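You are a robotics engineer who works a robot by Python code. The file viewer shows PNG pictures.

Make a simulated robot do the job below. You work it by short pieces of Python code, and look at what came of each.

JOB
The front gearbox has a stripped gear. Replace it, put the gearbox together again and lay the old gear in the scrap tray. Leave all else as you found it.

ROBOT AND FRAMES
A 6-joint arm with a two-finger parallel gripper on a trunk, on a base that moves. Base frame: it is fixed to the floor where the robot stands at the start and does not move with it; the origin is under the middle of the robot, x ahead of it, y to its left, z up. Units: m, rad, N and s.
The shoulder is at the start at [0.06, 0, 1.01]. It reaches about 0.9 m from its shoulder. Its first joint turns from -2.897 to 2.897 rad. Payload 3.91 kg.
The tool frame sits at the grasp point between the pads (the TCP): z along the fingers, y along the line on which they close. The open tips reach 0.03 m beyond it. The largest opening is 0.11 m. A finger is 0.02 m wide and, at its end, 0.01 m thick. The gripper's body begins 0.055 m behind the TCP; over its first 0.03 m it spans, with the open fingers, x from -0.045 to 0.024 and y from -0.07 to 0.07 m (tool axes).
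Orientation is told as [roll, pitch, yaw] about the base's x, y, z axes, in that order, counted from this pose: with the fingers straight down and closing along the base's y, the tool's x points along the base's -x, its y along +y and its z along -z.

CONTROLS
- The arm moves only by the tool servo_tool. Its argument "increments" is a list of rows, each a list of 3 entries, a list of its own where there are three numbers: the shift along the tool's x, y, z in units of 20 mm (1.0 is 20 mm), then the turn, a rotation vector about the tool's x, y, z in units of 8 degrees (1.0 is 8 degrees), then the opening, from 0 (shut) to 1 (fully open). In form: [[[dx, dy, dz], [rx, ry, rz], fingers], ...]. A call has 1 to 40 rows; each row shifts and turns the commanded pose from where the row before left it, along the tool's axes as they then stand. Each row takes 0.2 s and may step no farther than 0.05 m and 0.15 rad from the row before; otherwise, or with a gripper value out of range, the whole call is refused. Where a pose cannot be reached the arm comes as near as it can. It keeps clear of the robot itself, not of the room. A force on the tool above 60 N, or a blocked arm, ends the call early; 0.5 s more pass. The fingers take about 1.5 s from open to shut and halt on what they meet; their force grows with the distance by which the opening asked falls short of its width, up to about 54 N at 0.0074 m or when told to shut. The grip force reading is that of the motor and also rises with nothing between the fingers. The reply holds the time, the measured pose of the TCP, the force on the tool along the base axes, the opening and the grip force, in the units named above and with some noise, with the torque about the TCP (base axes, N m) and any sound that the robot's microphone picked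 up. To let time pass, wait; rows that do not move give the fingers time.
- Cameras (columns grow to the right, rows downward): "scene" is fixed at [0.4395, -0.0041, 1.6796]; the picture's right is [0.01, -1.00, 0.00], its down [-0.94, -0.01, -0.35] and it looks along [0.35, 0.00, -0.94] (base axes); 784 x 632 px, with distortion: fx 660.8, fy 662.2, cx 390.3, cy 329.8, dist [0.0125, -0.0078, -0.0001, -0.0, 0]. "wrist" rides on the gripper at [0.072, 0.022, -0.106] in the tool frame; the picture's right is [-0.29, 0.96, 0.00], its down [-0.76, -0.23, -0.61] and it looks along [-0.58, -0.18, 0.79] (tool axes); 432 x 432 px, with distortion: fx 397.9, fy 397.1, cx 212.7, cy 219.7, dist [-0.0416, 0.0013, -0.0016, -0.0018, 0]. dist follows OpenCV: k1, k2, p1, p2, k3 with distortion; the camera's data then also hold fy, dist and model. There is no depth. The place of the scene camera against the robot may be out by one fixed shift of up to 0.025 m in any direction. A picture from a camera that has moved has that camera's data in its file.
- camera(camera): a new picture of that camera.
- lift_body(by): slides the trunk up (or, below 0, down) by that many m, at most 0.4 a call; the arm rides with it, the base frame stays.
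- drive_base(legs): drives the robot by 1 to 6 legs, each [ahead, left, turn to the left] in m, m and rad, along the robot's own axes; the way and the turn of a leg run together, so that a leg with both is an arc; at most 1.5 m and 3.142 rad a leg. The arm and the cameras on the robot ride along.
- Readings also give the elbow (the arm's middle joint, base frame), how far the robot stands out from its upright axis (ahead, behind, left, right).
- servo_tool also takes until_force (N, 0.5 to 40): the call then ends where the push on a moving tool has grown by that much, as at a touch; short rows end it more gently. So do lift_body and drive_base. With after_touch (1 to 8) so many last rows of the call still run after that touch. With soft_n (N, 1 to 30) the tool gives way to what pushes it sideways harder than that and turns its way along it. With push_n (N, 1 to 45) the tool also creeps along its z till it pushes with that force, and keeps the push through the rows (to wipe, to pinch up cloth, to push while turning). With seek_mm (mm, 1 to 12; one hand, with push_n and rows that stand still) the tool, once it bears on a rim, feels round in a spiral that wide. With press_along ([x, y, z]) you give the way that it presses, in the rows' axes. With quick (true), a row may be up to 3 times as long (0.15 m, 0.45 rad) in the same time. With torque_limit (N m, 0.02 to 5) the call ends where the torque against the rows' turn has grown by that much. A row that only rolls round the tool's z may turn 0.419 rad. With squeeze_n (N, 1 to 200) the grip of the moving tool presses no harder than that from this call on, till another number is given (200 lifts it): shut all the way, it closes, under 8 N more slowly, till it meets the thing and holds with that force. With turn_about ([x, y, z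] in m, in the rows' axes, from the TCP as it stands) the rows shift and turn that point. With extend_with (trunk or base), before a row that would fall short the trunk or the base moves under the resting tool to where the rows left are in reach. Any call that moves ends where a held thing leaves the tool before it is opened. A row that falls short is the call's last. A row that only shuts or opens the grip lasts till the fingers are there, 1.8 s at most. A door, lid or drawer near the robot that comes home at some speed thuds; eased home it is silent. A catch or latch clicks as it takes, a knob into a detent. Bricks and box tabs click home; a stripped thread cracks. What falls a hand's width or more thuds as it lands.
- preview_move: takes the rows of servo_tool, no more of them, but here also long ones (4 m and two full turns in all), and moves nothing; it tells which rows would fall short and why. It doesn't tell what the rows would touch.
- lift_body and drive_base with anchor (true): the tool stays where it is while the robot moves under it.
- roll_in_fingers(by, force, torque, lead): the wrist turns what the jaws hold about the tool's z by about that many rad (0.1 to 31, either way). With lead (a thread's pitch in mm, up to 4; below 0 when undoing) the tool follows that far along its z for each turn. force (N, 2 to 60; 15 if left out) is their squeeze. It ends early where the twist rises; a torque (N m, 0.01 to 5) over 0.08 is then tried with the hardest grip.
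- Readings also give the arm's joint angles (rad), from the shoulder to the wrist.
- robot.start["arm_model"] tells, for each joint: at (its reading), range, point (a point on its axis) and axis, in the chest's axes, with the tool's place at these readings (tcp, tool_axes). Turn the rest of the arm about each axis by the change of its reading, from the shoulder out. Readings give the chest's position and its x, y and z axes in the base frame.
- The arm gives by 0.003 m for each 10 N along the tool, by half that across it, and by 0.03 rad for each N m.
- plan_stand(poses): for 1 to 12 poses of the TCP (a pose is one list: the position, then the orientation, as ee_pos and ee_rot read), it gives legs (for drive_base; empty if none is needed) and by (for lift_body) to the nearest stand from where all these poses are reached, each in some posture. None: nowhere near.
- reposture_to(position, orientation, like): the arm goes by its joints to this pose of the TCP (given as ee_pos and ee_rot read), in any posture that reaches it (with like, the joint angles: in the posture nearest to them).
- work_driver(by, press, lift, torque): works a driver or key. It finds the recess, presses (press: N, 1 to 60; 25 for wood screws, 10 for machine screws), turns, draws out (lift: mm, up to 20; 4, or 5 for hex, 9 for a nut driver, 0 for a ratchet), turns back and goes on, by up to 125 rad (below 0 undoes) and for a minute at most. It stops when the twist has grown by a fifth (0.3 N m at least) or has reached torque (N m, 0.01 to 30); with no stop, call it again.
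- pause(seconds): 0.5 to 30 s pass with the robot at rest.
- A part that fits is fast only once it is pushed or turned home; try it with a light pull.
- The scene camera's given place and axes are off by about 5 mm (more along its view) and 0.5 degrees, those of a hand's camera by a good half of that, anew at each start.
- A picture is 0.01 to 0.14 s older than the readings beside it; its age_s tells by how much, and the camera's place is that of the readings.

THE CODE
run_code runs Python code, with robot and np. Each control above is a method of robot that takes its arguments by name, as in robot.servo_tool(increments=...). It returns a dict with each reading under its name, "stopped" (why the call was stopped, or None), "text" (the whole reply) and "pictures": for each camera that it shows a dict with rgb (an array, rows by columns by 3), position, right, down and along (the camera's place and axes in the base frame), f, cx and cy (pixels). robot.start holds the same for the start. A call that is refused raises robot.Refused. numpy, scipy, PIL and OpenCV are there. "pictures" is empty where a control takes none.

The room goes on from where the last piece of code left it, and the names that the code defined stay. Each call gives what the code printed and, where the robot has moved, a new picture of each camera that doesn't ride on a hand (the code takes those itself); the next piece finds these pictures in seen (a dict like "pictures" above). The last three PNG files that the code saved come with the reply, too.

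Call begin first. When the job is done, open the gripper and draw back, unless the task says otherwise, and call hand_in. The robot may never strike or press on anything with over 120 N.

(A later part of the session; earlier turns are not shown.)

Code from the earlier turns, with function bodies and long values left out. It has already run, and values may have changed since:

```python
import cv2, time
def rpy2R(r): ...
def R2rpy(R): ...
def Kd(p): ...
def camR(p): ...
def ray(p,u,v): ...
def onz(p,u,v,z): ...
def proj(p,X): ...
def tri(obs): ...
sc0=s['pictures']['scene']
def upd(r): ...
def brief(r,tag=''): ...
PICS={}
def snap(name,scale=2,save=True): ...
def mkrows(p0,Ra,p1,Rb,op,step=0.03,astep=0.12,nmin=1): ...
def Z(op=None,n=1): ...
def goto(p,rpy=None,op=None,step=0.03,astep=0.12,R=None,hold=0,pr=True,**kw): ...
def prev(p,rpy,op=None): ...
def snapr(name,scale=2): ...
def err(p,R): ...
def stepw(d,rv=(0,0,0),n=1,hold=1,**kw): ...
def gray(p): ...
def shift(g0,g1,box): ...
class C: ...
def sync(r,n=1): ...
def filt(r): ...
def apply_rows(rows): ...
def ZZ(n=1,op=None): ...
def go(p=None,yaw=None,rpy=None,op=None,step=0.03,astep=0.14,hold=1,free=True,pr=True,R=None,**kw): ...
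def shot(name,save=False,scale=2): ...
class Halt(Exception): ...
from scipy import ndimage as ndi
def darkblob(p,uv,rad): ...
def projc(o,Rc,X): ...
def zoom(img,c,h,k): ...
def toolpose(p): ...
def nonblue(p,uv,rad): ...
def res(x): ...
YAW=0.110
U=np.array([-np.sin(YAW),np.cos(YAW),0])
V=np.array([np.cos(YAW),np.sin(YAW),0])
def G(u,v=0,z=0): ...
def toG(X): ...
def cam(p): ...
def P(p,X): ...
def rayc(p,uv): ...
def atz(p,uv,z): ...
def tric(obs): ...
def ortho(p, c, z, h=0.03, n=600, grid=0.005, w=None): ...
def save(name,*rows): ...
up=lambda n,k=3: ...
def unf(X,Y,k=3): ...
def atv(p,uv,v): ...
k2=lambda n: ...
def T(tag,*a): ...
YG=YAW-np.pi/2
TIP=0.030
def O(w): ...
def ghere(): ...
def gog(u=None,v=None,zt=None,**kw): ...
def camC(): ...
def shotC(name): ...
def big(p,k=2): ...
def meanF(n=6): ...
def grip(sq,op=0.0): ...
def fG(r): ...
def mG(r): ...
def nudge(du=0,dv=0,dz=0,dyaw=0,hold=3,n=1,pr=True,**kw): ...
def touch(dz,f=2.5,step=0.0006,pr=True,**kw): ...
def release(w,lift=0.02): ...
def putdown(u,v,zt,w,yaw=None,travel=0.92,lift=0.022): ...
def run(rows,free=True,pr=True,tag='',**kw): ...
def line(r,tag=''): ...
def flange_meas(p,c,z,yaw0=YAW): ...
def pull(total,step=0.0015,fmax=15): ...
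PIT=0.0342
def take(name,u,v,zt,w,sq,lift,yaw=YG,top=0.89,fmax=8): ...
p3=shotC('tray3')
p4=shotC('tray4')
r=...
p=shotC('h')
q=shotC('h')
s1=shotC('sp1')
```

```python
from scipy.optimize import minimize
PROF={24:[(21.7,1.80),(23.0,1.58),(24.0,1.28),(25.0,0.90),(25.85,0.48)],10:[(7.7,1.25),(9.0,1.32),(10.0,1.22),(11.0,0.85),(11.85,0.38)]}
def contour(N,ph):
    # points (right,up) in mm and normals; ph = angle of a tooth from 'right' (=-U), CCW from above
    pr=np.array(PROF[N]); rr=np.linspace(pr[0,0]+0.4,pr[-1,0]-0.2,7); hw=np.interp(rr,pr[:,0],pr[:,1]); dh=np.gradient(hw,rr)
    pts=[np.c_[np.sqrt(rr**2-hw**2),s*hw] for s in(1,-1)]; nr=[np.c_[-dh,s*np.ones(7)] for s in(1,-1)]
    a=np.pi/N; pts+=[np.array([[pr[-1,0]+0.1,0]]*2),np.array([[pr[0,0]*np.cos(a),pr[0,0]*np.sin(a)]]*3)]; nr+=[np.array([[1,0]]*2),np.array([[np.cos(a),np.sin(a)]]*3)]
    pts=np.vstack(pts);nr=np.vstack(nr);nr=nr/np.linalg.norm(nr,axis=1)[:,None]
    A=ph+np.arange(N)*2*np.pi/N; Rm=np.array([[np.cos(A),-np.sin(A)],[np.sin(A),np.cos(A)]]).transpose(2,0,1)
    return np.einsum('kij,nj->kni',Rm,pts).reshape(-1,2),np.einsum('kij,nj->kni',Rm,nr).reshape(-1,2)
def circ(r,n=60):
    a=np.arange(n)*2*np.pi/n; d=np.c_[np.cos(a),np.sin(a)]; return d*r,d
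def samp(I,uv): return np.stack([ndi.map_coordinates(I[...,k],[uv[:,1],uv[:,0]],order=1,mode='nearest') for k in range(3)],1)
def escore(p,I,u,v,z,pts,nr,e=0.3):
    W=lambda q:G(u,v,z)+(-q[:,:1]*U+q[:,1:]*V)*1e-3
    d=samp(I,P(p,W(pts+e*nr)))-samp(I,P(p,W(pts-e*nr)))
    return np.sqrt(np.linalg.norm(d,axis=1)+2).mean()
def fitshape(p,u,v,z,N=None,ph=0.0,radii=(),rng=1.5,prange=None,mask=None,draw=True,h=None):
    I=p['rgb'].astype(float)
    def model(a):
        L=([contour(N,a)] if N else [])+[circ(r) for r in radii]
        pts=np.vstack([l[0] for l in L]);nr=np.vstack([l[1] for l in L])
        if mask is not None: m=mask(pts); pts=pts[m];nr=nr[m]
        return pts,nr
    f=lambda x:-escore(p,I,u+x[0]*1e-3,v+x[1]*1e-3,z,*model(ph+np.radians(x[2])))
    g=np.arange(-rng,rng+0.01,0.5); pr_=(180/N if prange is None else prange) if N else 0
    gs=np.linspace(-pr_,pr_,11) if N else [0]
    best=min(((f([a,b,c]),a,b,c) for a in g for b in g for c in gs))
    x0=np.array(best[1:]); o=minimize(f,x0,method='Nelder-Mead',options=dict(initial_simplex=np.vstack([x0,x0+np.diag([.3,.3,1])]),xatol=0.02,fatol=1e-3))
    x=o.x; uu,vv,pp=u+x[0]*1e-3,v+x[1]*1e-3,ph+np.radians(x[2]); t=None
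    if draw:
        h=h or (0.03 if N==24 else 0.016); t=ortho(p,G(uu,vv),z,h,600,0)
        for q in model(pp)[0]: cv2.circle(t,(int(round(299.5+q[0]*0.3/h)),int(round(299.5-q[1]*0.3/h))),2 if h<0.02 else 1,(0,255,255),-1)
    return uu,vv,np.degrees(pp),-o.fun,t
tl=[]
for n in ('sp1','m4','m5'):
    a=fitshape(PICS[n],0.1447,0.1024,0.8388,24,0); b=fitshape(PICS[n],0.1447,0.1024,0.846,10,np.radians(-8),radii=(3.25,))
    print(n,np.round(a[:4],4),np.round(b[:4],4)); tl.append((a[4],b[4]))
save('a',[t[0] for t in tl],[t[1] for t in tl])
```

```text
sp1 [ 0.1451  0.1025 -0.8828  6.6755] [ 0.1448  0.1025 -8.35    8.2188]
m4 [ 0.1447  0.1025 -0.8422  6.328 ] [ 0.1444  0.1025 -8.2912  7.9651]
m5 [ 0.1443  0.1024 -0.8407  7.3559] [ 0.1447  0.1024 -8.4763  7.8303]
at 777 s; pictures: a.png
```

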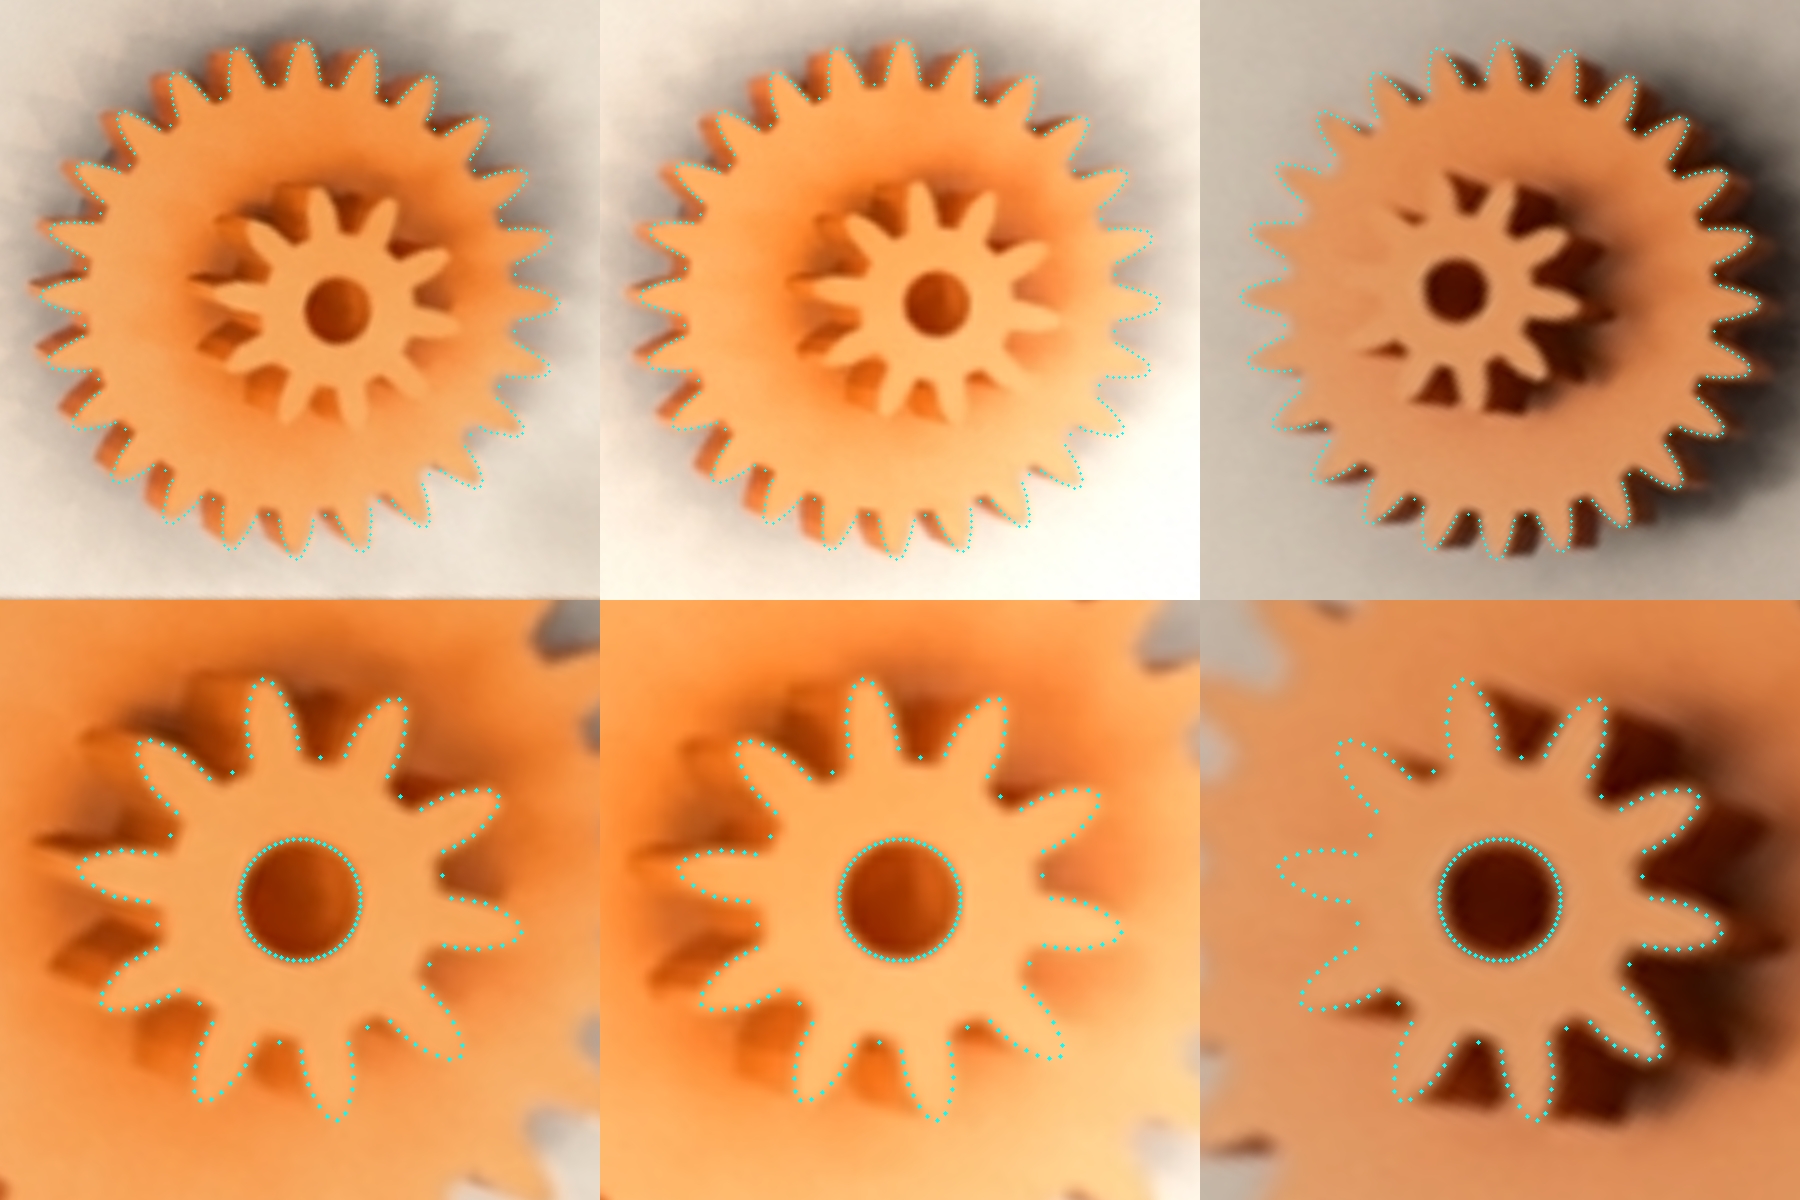

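```python
def inhand(p,h,N=10,ph=0.0,radii=(3.25,),**kw):
    # offset of the held part from the tool axis (u,v in mm), phase in deg; h = height of that face over the fingertips
    pt,Rt=p['tool']; ax=toG(pt+Rt@np.array([0,0,TIP-h]))
    a=fitshape(p,ax[0],ax[1],ax[2],N,ph,radii,**kw)
    return np.array([(a[0]-ax[0])*1e3,(a[1]-ax[1])*1e3,a[2]-np.degrees(R2rpy(Rt)[2]-YG)]).round(2),a[4]
for n,h in (('g1_clear',0.0125),('g2_clear',0.0160),('g3_clear',0.0165)): print(n,inhand(PICS[n],h)[0])
gog(0.1447,0.1025,0.86,yaw=YG-np.radians(8.35),op=O(0.061),pr=False)
r=gog(zt=0.834,step=0.003,until_force=3,hold=2,pr=False); line(r)
if r['stopped']: raise Halt('x')
F=grip(15); PICS['new_grip']=shotC('h')
pull(0.004,0.002,6)
gog(zt=0.87,step=0.006,pr=False); gog(yaw=YG,hold=2,pr=False); p=shotC('new_hand')
a=inhand(p,0.0125); b=inhand(p,0.005,24,np.radians(7.5),()); print(a[0],b[0])
save('a',[big(PICS['new_grip']),big(p)],[a[1],b[1]])
```

```text
g1_clear [ 0.6   0.08 -0.27]
g2_clear [ 0.18 -0.15 -1.15]
g3_clear [0.91 0.08 0.05]
 cmd [144.8 102.6 834. ] meas [144.8 102.8 834.4] yaw -1.606 F [-0.1 -0.  -0.6] M [0.01 0.   0.01] op 0.0611 
meanF [0.44, 0.05, 1.49] M [-0.04, -0.01, 0.01] op 0.0506 gf 14.6 p [0.1449 0.1028 0.8342] cmd [0.1448 0.1026 0.834 ]
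 cmd [144.8 102.6 836. ] meas [145.2 102.7 835.5] yaw -1.606 F [-0.1  0.  -0.3] M [ 0.03  0.01 -0.02] op 0.0506 
 cmd [144.8 102.6 838. ] meas [144.9 103.6 836. ] yaw -1.606 F [-0.   0.2 -0.3] M [0.01 0.   0.01] op 0.0506 
[ 1.07 -0.16 -0.08] [ 1.41 -0.08  7.65]
at 788 s; pictures: scene, a.png
```

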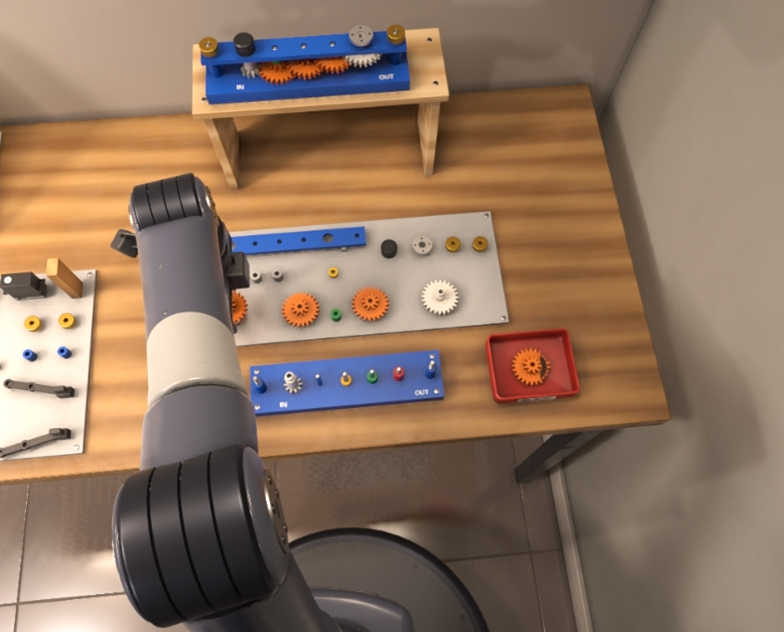

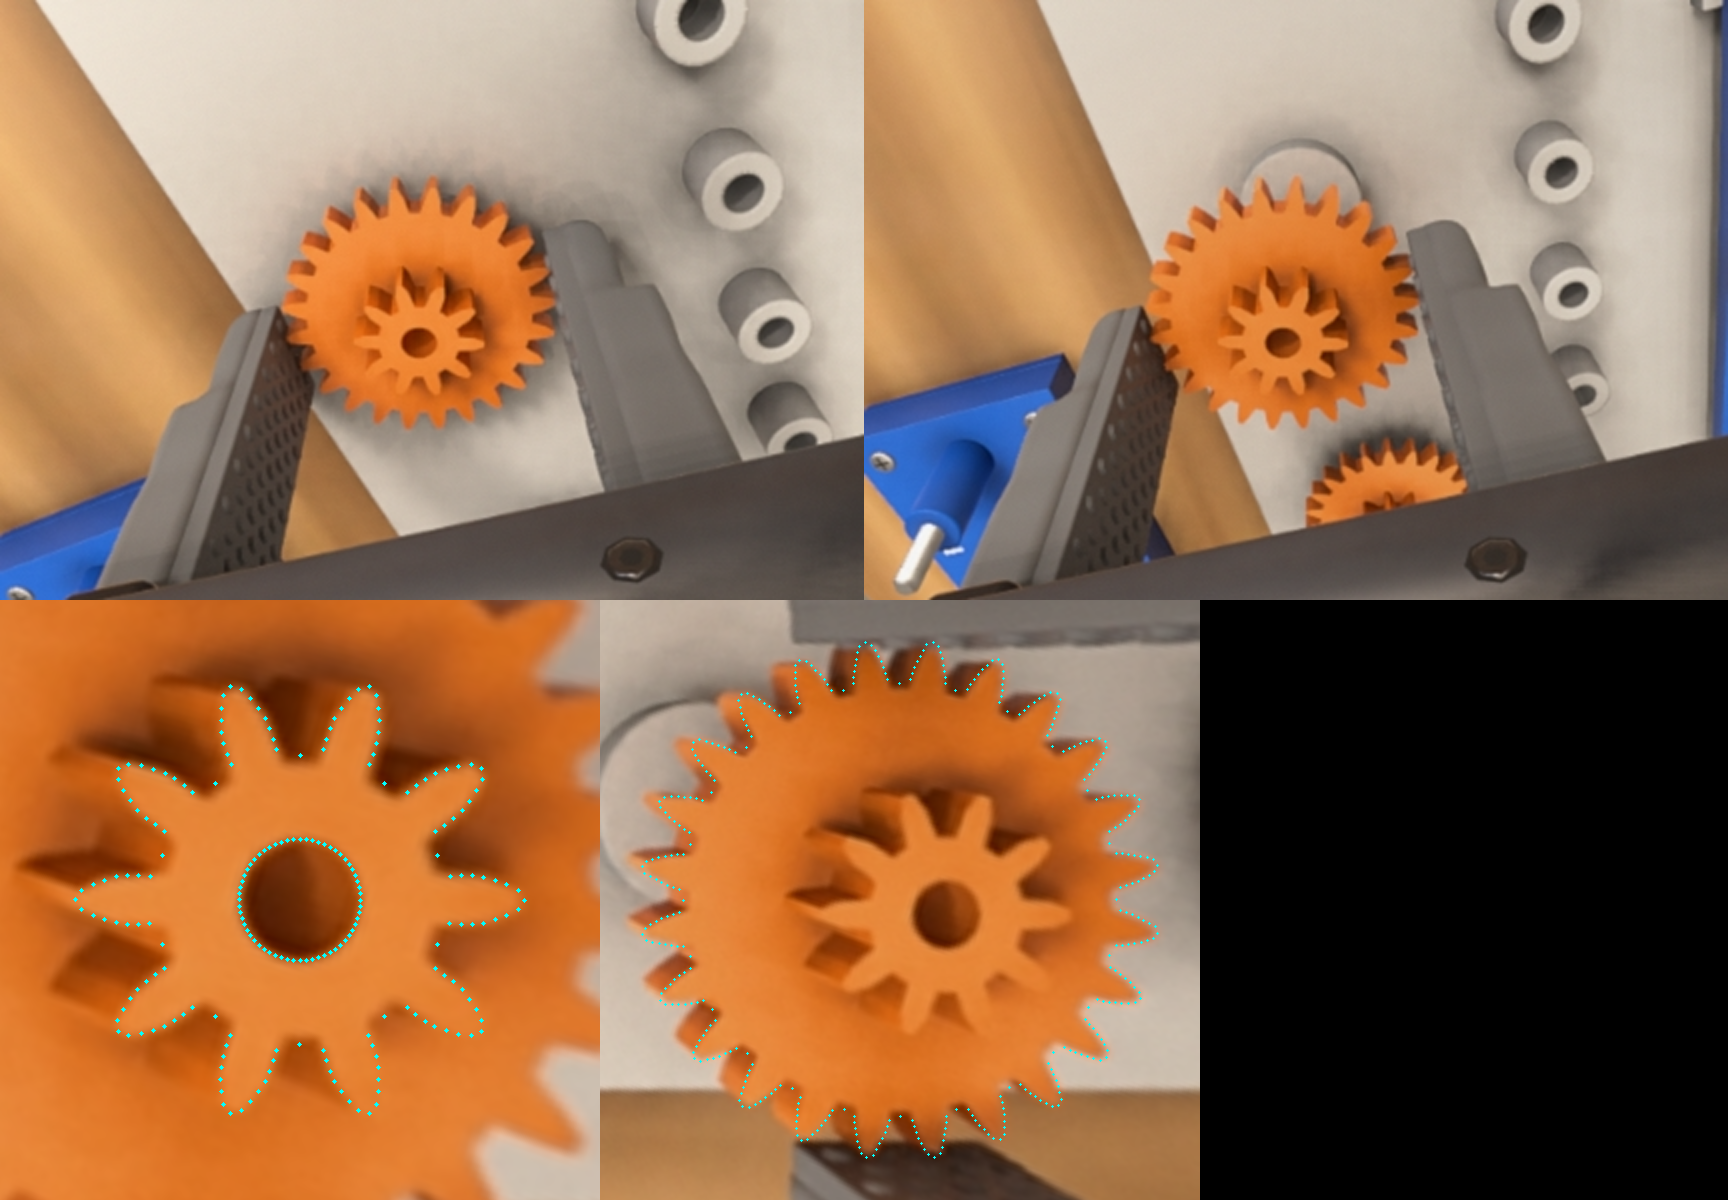

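```python
gog(zt=0.91,pr=False); gog(0.0337,0.0002,0.91,pr=False); gog(zt=0.888,hold=2,step=0.01,pr=False); gog(zt=0.876,step=0.003,hold=3,until_force=2)
p=shotC('h'); tl=[]
def hubfit(p,u,z=0.880): return fitshape(p,u,0,z,None,0,(3.15,5.0),h=0.01)
for nm,pp,h in (('old',PICS['g1_clear'],0.0118),('new',p,0.0117)):
    pt,Rt=pp['tool']; ax=toG(pt+Rt@np.array([0,0,TIP-h])); o=inhand(pp,h)[0]; hb=hubfit(pp,2*PIT)
    pin=fitshape(pp,2*PIT,0,0.8445,10,0,mask=lambda q:(q[:,0]<2)&(np.hypot(*q.T)>8),prange=10)
    print(nm,'axis',(ax*1e3).round(2),'inhand',o,'hub',(np.array(hb[:2])*1e3).round(2),'gear-hub',(ax[:2]*1e3+o[:2]-np.array(hb[:2])*1e3).round(2),'pinion',np.round(pin[:3],4))
    tl.append([big(pp),hb[4],pin[4]])
save('a',*tl)
```

```text
t 793.7 p [0.6767, 0.0907, 0.9048] rot [-0.001, -0.001, -1.462] F [0.3, -0.8, -0.2] M [-0.04, -0.01, 0.04] op 0.0506 gf 14.5  
old axis [ 34.56   0.53 888.56] inhand [ 0.2  -0.05 -0.29] hub [68.02 -0.02] gear-hub [-33.26   0.5 ] pinion [ 0.0685  0.0001 -1.7045]
new axis [ 33.27  -0.06 887.2 ] inhand [ 0.61 -0.32 -0.09] hub [68.46  0.63] gear-hub [-34.59  -1.  ] pinion [ 0.0688  0.0007 -1.995 ]
at 794 s; pictures: scene
```

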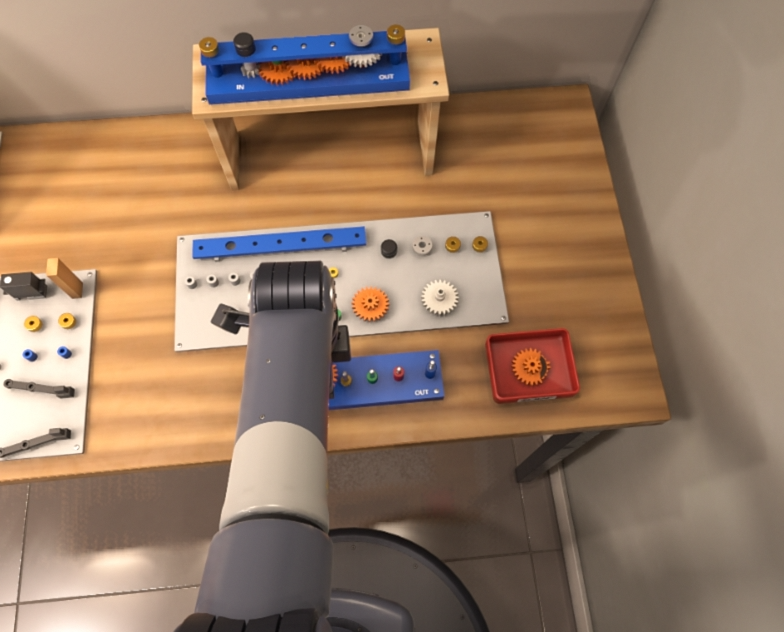

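```python
def relhub(h,uh,zh=0.880,N=10,radii=(3.25,),ph=0):
    pp=shotC('h'); pt,Rt=pp['tool']; ax=toG(pt+Rt@np.array([0,0,TIP-h])); o=inhand(pp,h,N,ph,radii,prange=4)[0]; hb=hubfit(pp,uh,zh)
    d=ax[:2]*1e3+o[:2]-np.array(hb[:2])*1e3
    print('axis',(ax*1e3).round(2),'inhand',o,'hub',(np.array(hb[:2])*1e3).round(2),'part-hub',d.round(2)); return d,pp,hb[4]
nudge(du=0.0005,dv=0.0008,dyaw=np.radians(0.4))
d,p,t=relhub(0.0117,2*PIT)
save('a',[big(p),t])
```

```text
cmd [ 34.1   1.  875.9] meas [ 33.3   0.3 876.5] yaw -1.454 F [-0.  -0.4  0. ] M [-0.02 -0.    0.02] op 0.0506 
axis [ 33.79   1.08 887.54] inhand [ 0.62 -0.33 -0.08] hub [68.22  0.94] part-hub [-33.81  -0.19]
at 795 s; pictures: scene, a.png
```

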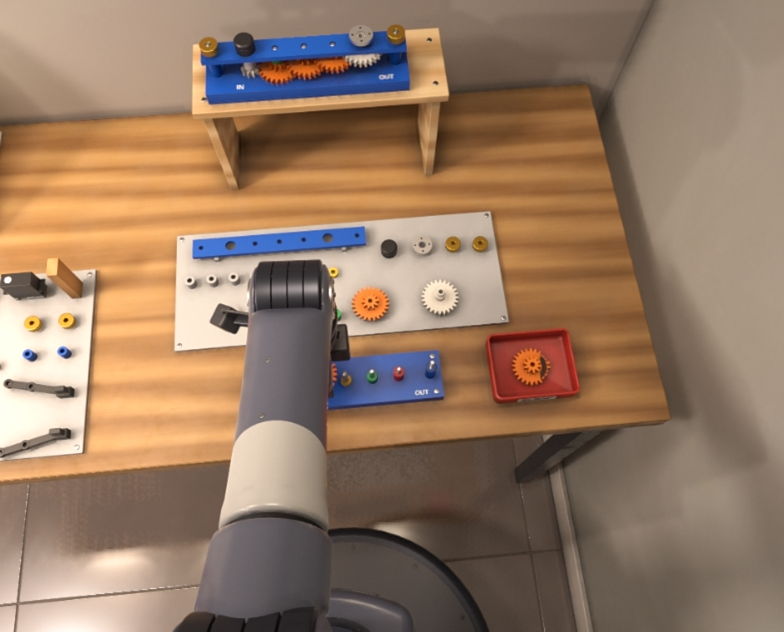

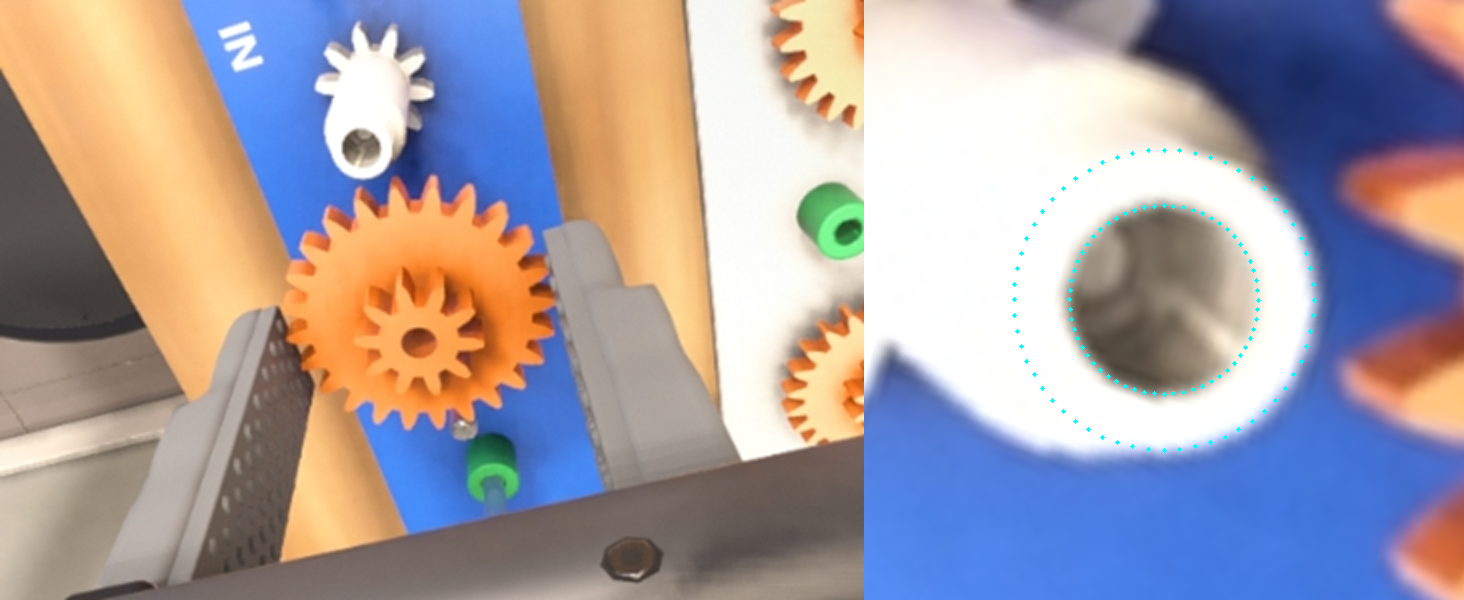

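```python
def lower(zt,step=0.001,fmax=3.5,comp=True):
    du=dv=0
    while ghere()[2]>zt+1e-4:
        r=nudge(du=du,dv=dv,dz=-min(step,ghere()[2]-zt),hold=4); f=fG(r)
        if f[2]>fmax: print('resistance'); return False
        du,dv=[(np.clip(x/6.7*0.6,-0.4,0.4)*1e-3 if comp and abs(x)>1.0 else 0) for x in f[:2]]
    return True
ok=lower(0.866,0.001)
if ok: ok=lower(0.848,0.003)
p=shotC('h'); save('a',big(p))
```

```text
cmd [ 34.1   1.  874.9] meas [ 34.7   1.  874.3] yaw -1.454 F [-0.  -0.1 -0.2] M [ 0.   -0.01  0.02] op 0.0506 
 cmd [ 34.1   1.  873.9] meas [ 34.3   0.1 874.2] yaw -1.454 F [ 0.3 -0.1 -0.1] M [0.01 0.01 0.  ] op 0.0506 
 cmd [ 34.1   1.  872.9] meas [ 32.3   0.  871.7] yaw -1.454 F [ 0.1  0.  -0.3] M [ 0.   -0.03  0.01] op 0.0506 
 cmd [ 34.1   1.  871.9] meas [ 32.3   0.  871.8] yaw -1.454 F [ 0.1 -0.  -0.3] M [ 0.03 -0.01  0.  ] op 0.0506 
 cmd [ 34.1   1.  870.9] meas [ 32.4   0.3 871.2] yaw -1.454 F [-1.2 -0.4  2.6] M [ 0.03 -0.02  0.02] op 0.0506 
 cmd [ 34.    1.  869.9] meas [ 33.8   0.1 868.8] yaw -1.454 F [-1.2 -0.7  0.3] M [ 0.03 -0.02  0.01] op 0.0506 
 cmd [ 33.9   1.  868.9] meas [ 33.8   0.2 868.7] yaw -1.454 F [-1.1 -1.2  0.4] M [ 0.06 -0.01  0.  ] op 0.0506 
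 cmd [ 33.8   0.9 867.9] meas [ 34.    0.1 868.2] yaw -1.454 F [-1.3 -1.6  0.6] M [ 0.02 -0.07  0.04] op 0.0506 
 cmd [ 33.7   0.7 866.9] meas [ 33.9   1.  867.1] yaw -1.454 F [ 0.  -0.9  0.3] M [ 0.02 -0.01  0.01] op 0.0506 
 cmd [ 33.7   0.7 866. ] meas [ 34.8   0.2 865.9] yaw -1.454 F [-0.2  0.2 -0.4] M [0.   0.05 0.  ] op 0.0506 
 cmd [ 33.7   0.7 863. ] meas [ 34.5   1.  863.9] yaw -1.454 F [-0.8 -0.7  0.4] M [ 0.   -0.02 -0.01] op 0.0506 
 cmd [ 33.7   0.7 860. ] meas [ 34.   -0.5 859. ] yaw -1.454 F [-0.4  0.1 -0.2] M [-0.02 -0.03  0.04] op 0.0506 
 cmd [ 33.7   0.7 857. ] meas [ 33.9  -0.2 856.6] yaw -1.454 F [-0.7 -0.5  0.4] M [-0.01 -0.07  0.  ] op 0.0506 
 cmd [ 33.7   0.7 854. ] meas [ 33.1   0.6 852.8] yaw -1.454 F [-0.1 -0.5 -0.3] M [ 0.    0.05 -0.02] op 0.0506 
 cmd [ 33.7   0.7 851. ] meas [ 33.4   0.9 850.5] yaw -1.454 F [ 0.1 -0.1 -0.1] M [0.02 0.01 0.  ] op 0.0506 
 cmd [ 33.7   0.7 848. ] meas [ 34.8   0.7 846.4] yaw -1.454 F [ 0.2 -0.6 -0.2] M [ 0.03 -0.01 -0.01] op 0.0506
at 812 s; pictures: scene, a.png
```

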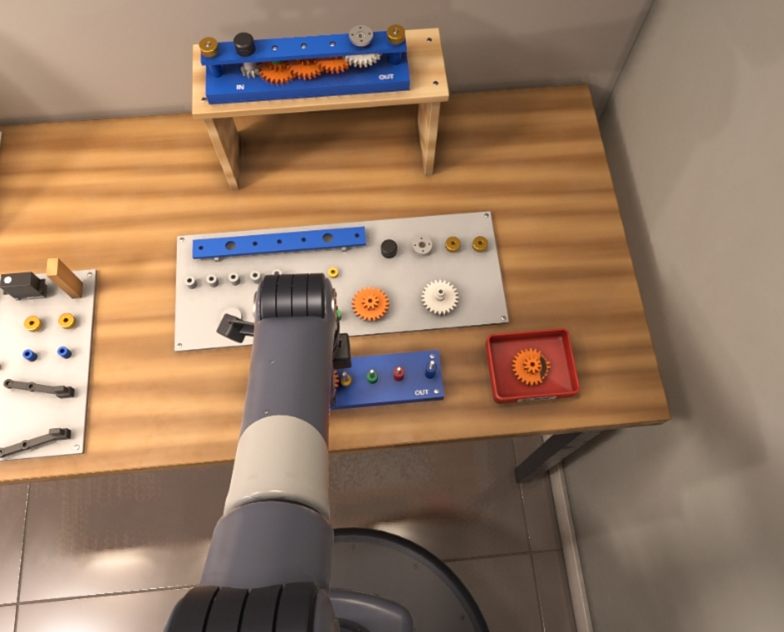

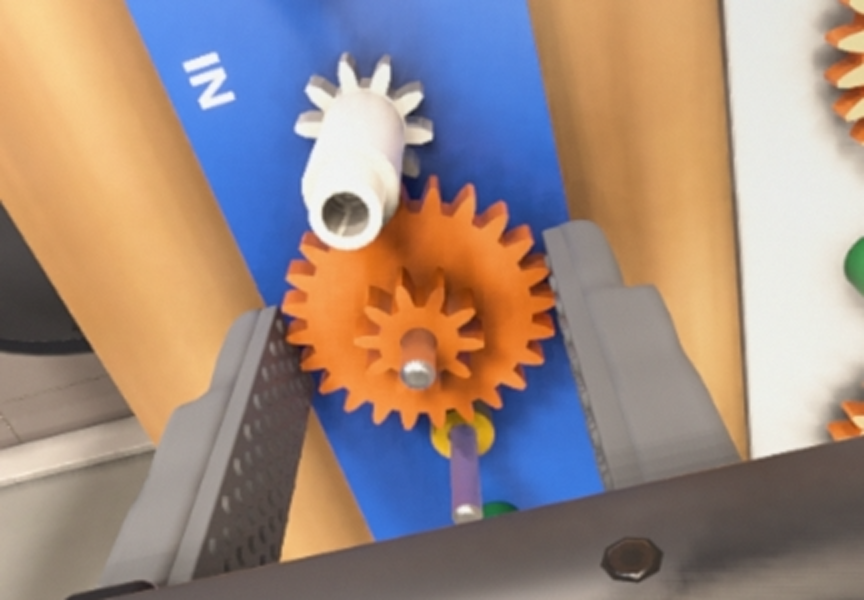

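```python
ok=lower(0.8365,0.001,fmax=2.5)
p=shotC('new_seat'); save('a',[big(PICS['g1_grip']),big(p)])
```

```text
cmd [ 33.7   0.7 847. ] meas [ 34.3  -0.4 848. ] yaw -1.454 F [ 0.1 -1.1  0.2] M [ 0.04 -0.02  0.01] op 0.0506 
 cmd [ 33.7   0.6 846. ] meas [ 33.9   0.6 845.5] yaw -1.454 F [-0.4  0.2 -0.3] M [-0.02 -0.04  0.  ] op 0.0506 
 cmd [ 33.7   0.6 845. ] meas [ 34.    0.8 845.2] yaw -1.454 F [-1.2 -0.8  0.1] M [ 0.   -0.04  0.03] op 0.0506 
 cmd [ 33.6   0.6 844. ] meas [ 32.9   0.3 844.2] yaw -1.454 F [ 0.2 -0.3 -0. ] M [0.02 0.01 0.02] op 0.0506 
 cmd [ 33.6   0.6 843. ] meas [ 33.4   0.2 842.7] yaw -1.454 F [-0.7 -0.7 -0.2] M [ 0.05  0.02 -0.01] op 0.0506 
 cmd [ 33.6   0.6 842. ] meas [ 33.3   1.4 842.1] yaw -1.454 F [ 0.6 -0.8  0.3] M [ 0.01  0.02 -0.01] op 0.0506 
 cmd [ 33.6   0.6 841. ] meas [ 34.1   0.  842.3] yaw -1.454 F [-0.   0.1 -0.2] M [ 0.    0.   -0.02] op 0.0506 
 cmd [ 33.6   0.6 840. ] meas [ 34.    0.6 839.9] yaw -1.454 F [-0.6 -0.5  0. ] M [ 0.   -0.04  0.02] op 0.0506 
 cmd [ 33.6   0.6 839. ] meas [ 33.5  -1.  838.5] yaw -1.454 F [-0.2  0.8 -0.2] M [-0.07  0.03  0.01] op 0.0506 
 cmd [ 33.6   0.6 838. ] meas [ 33.8  -0.7 838.4] yaw -1.454 F [-0.3  0.1  1.1] M [ 0.   -0.01 -0.03] op 0.0506 
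 cmd [ 33.6   0.6 837. ] meas [ 33.9  -0.6 838.4] yaw -1.454 F [-0.2 -0.7  3.8] M [ 0.04 -0.02  0.03] op 0.0506 
resistance
at 824 s; pictures: scene, a.png
```

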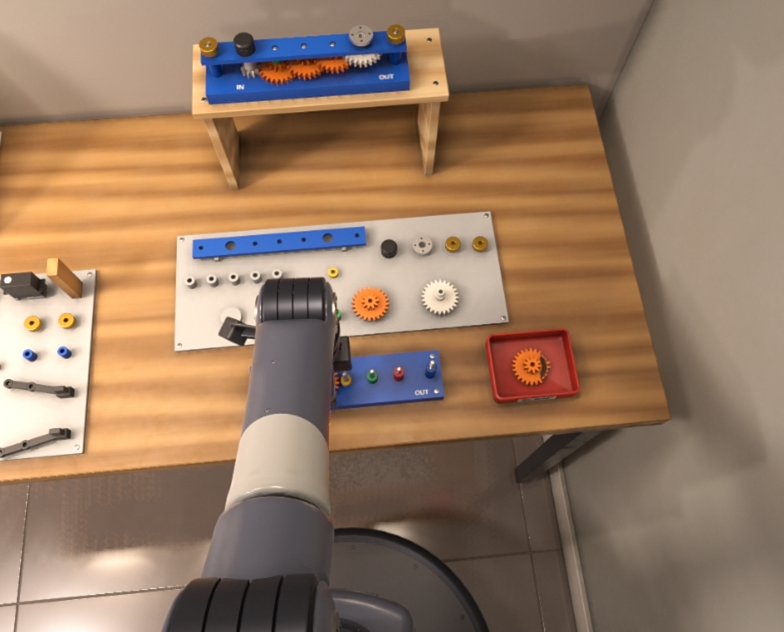

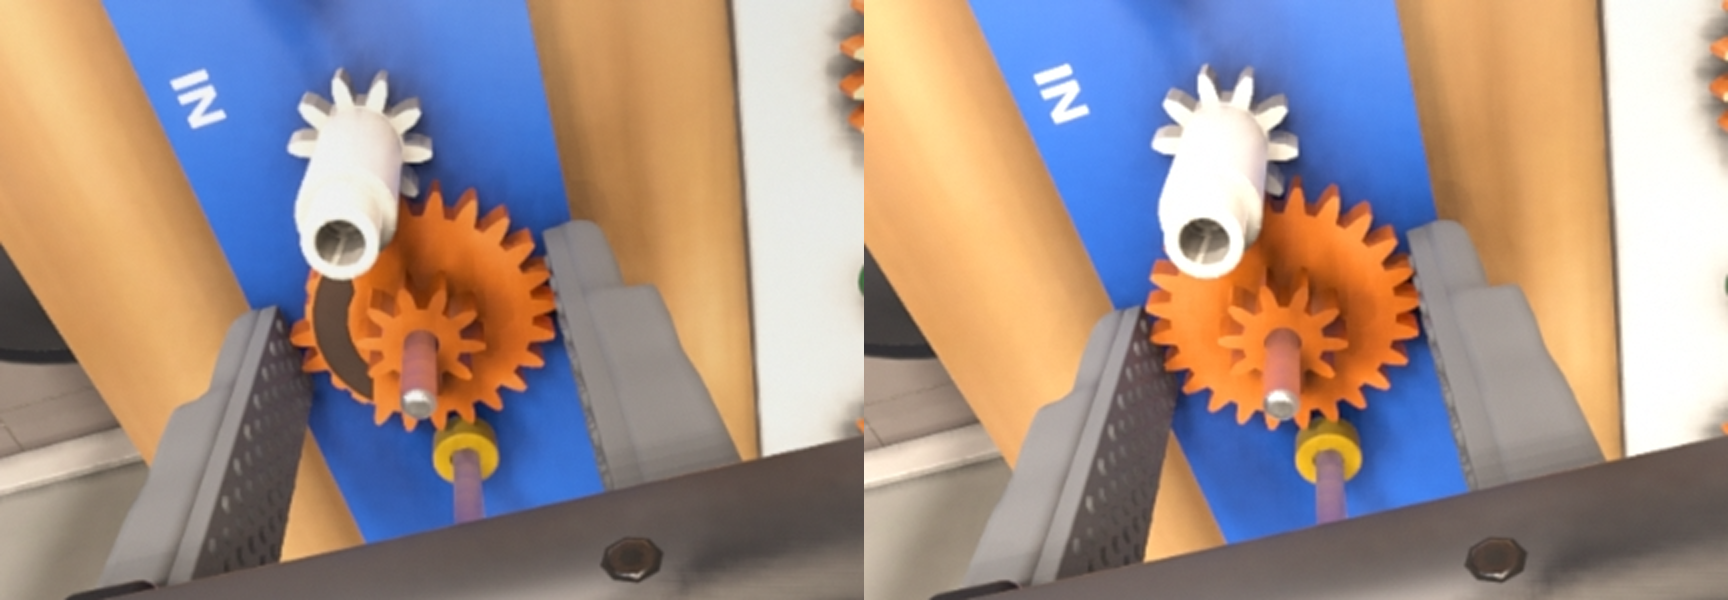

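```python
nudge(dz=0.0015); release(0.060,0.04); gog(zt=0.89,hold=2,pr=False)
p=shotC('new_on'); a=fitshape(p,PIT,0,0.851,10,0,mask=lambda q:np.hypot(*q.T)>6,prange=8); b=fitshape(p,PIT,0,0.8435,24,np.radians(7.5),prange=4); print(np.round(a[:3],4),np.round(b[:3],4))
def fetch_gear(u,v,zt,zface=0.8384,N=24):
    gog(zt=0.91,pr=False); gog(u,v,0.91,yaw=YG,op=O(0.062),pr=False); gog(zt=0.86,hold=3,pr=False)
    q=shotC('h'); f=fitshape(q,u,v,zface,24,np.radians(7.5),prange=5); pt=toG(q['tool'][0]); g=ghere()
    print('found',np.round(f[:3],4),'tool',pt.round(4))
    gog(f[0],f[1],yaw=YG+np.radians(f[2]-7.5),pr=False)
    r=gog(zt=zt,step=0.003,until_force=3,hold=2,pr=False); line(r)
    if r['stopped']: raise Halt('x')
    grip(15); pull(0.004,0.002,6)
    gog(zt=0.87,step=0.006,pr=False); gog(yaw=YG,hold=2,pr=False); return shotC('h'),f[4]
q,t=fetch_gear(0.0552,0.1072,0.8305)
o=inhand(q,0.0155); print(o[0],'ref',inhand(PICS['g2_clear'],0.0155)[0])
save('a',[big(p),a[4]],[big(q),o[1]])
```

```text
cmd [ 33.6   0.6 838.5] meas [ 34.   -0.5 838.4] yaw -1.454 F [-1.  -0.9  1.1] M [ 0.05 -0.05  0.02] op 0.0506 
open cmd [ 33.6   0.6 838.5] meas [ 32.6   1.3 839.5] yaw -1.454 F [-0.3 -0.2  0.3] M [0.01 0.01 0.01] op 0.0603 
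up cmd [ 33.5   0.6 878.5] meas [ 32.8   0.6 878.1] yaw -1.454 F [0.1 0.1 0.2] M [ 0.02  0.01 -0.03] op 0.0603 
[0.0348 0.0003 0.2243] [0.035  0.0004 7.9225]
found [0.0549 0.1078 6.3569] tool [0.0552 0.1074 0.8895]
 cmd [ 54.9 107.7 830.5] meas [ 54.8 107.3 830.1] yaw -1.481 F [0.1 0.1 0. ] M [-0.    0.01  0.01] op 0.0623 
meanF [-0.12, 0.14, 0.91] M [0.01, -0.02, 0.02] op 0.0504 gf 13.2 p [0.0543 0.1074 0.8302] cmd [0.0549 0.1077 0.8305]
 cmd [ 54.9 107.7 832.5] meas [ 55.5 107.4 832.1] yaw -1.483 F [ 0.   0.1 -0.2] M [-0.01 -0.03 -0.02] op 0.0504 
 cmd [ 54.9 107.7 834.5] meas [ 54.8 107.7 834.4] yaw -1.483 F [-0.  -0.3  0. ] M [-0.01 -0.02  0.  ] op 0.0504 
[ 0.03 -0.2   0.16] ref [-0.12 -0.24 -1.15]
at 843 s; pictures: scene, a.png
```

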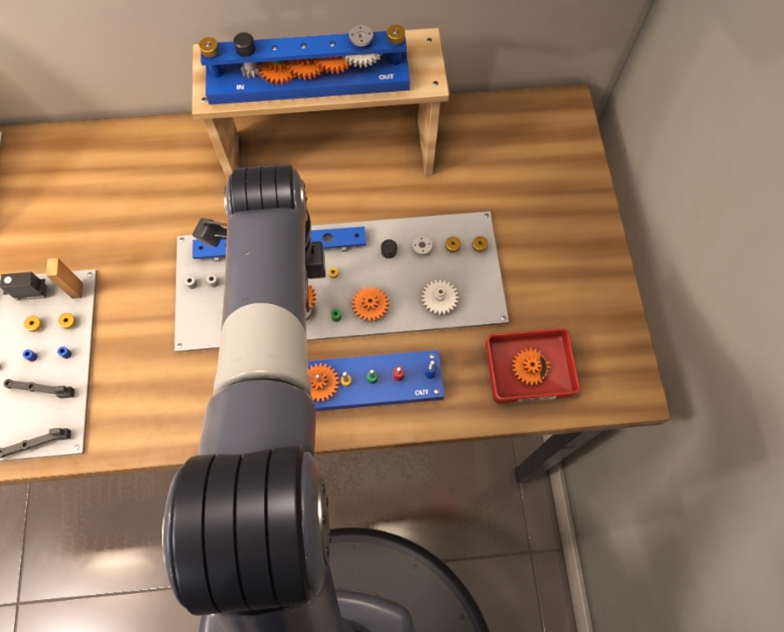

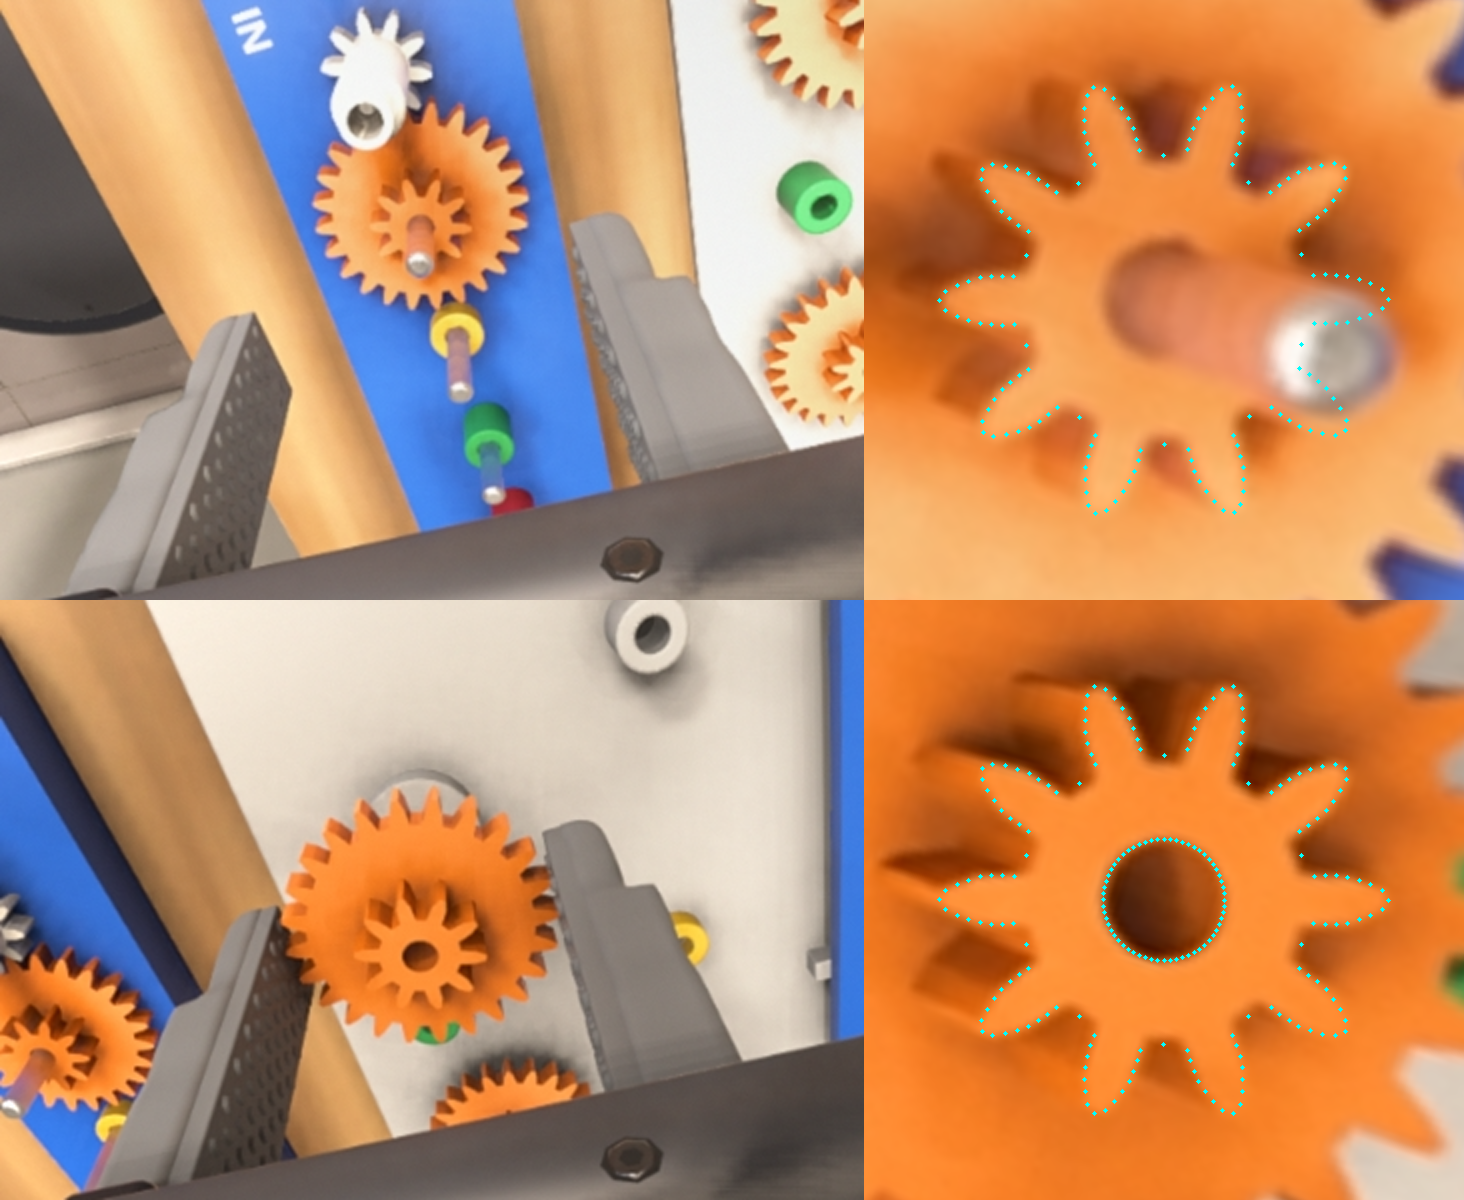

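```python
def relpin(h,upin,zpin,N=10,radii=(3.25,),ph=0,mask=None):
    pp=shotC('h'); pt,Rt=pp['tool']; ax=toG(pt+Rt@np.array([0,0,TIP-h])); o=inhand(pp,h,N,ph,radii,prange=4,mask=mask)[0]
    pb=fitshape(pp,upin,0,zpin,10,0,mask=lambda q:(np.hypot(*q.T)>6)&(q[:,0]<7),prange=6)
    d=ax[:2]*1e3+o[:2]-np.array(pb[:2])*1e3
    print('axis',(ax*1e3).round(2),'inhand',o,'pinion',(np.array(pb[:2])*1e3).round(2),round(pb[2],2),'part-pinion',d.round(2),'handyaw',round(np.degrees(R2rpy(Rt)[2]-YG),2)); return d,pp,pb[4]
def align(fn,target,tol=0.35,it=3):
    for i in range(it):
        d,pp,t=fn(); e=np.array(target)-d
        if np.abs(e).max()<tol or np.abs(e).max()>2.5 or i==it-1: break
        nudge(du=e[0]*0.8e-3,dv=e[1]*0.8e-3)
    return e,pp,t
gog(zt=0.91,pr=False); gog(0.0,0.0003,0.91,pr=False); gog(zt=0.885,hold=2,step=0.01,pr=False); gog(zt=0.873,step=0.003,hold=3,until_force=2)
e,p,t=align(lambda:relpin(0.0155,PIT,0.851),(-34.2,0)); print(e)
save('a',[big(p),t])
```

```text
t 847.6 p [0.6815, 0.0568, 0.9019] rot [-0.003, 0.002, -1.464] F [-0.1, 0.3, -0.8] M [-0.03, 0.04, 0.0] op 0.0504 gf 13.2  
axis [ -0.32   0.35 888.06] inhand [ 0.03 -0.2   0.11] pinion [34.64  0.3 ] 0.51 part-pinion [-34.93  -0.14] handyaw -0.23
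 cmd [  0.5   0.3 872.9] meas [ -0.2   0.4 871.4] yaw -1.464 F [-0.   0.5 -0.4] M [-0.01 -0.02  0.01] op 0.0504 
axis [  0.54   0.19 887.98] inhand [ 0.03 -0.2   0.15] pinion [34.87 -0.1 ] 0.46 part-pinion [-34.3    0.09] handyaw -0.2
[ 0.09941072 -0.08623949]
at 849 s; pictures: scene, a.png
```

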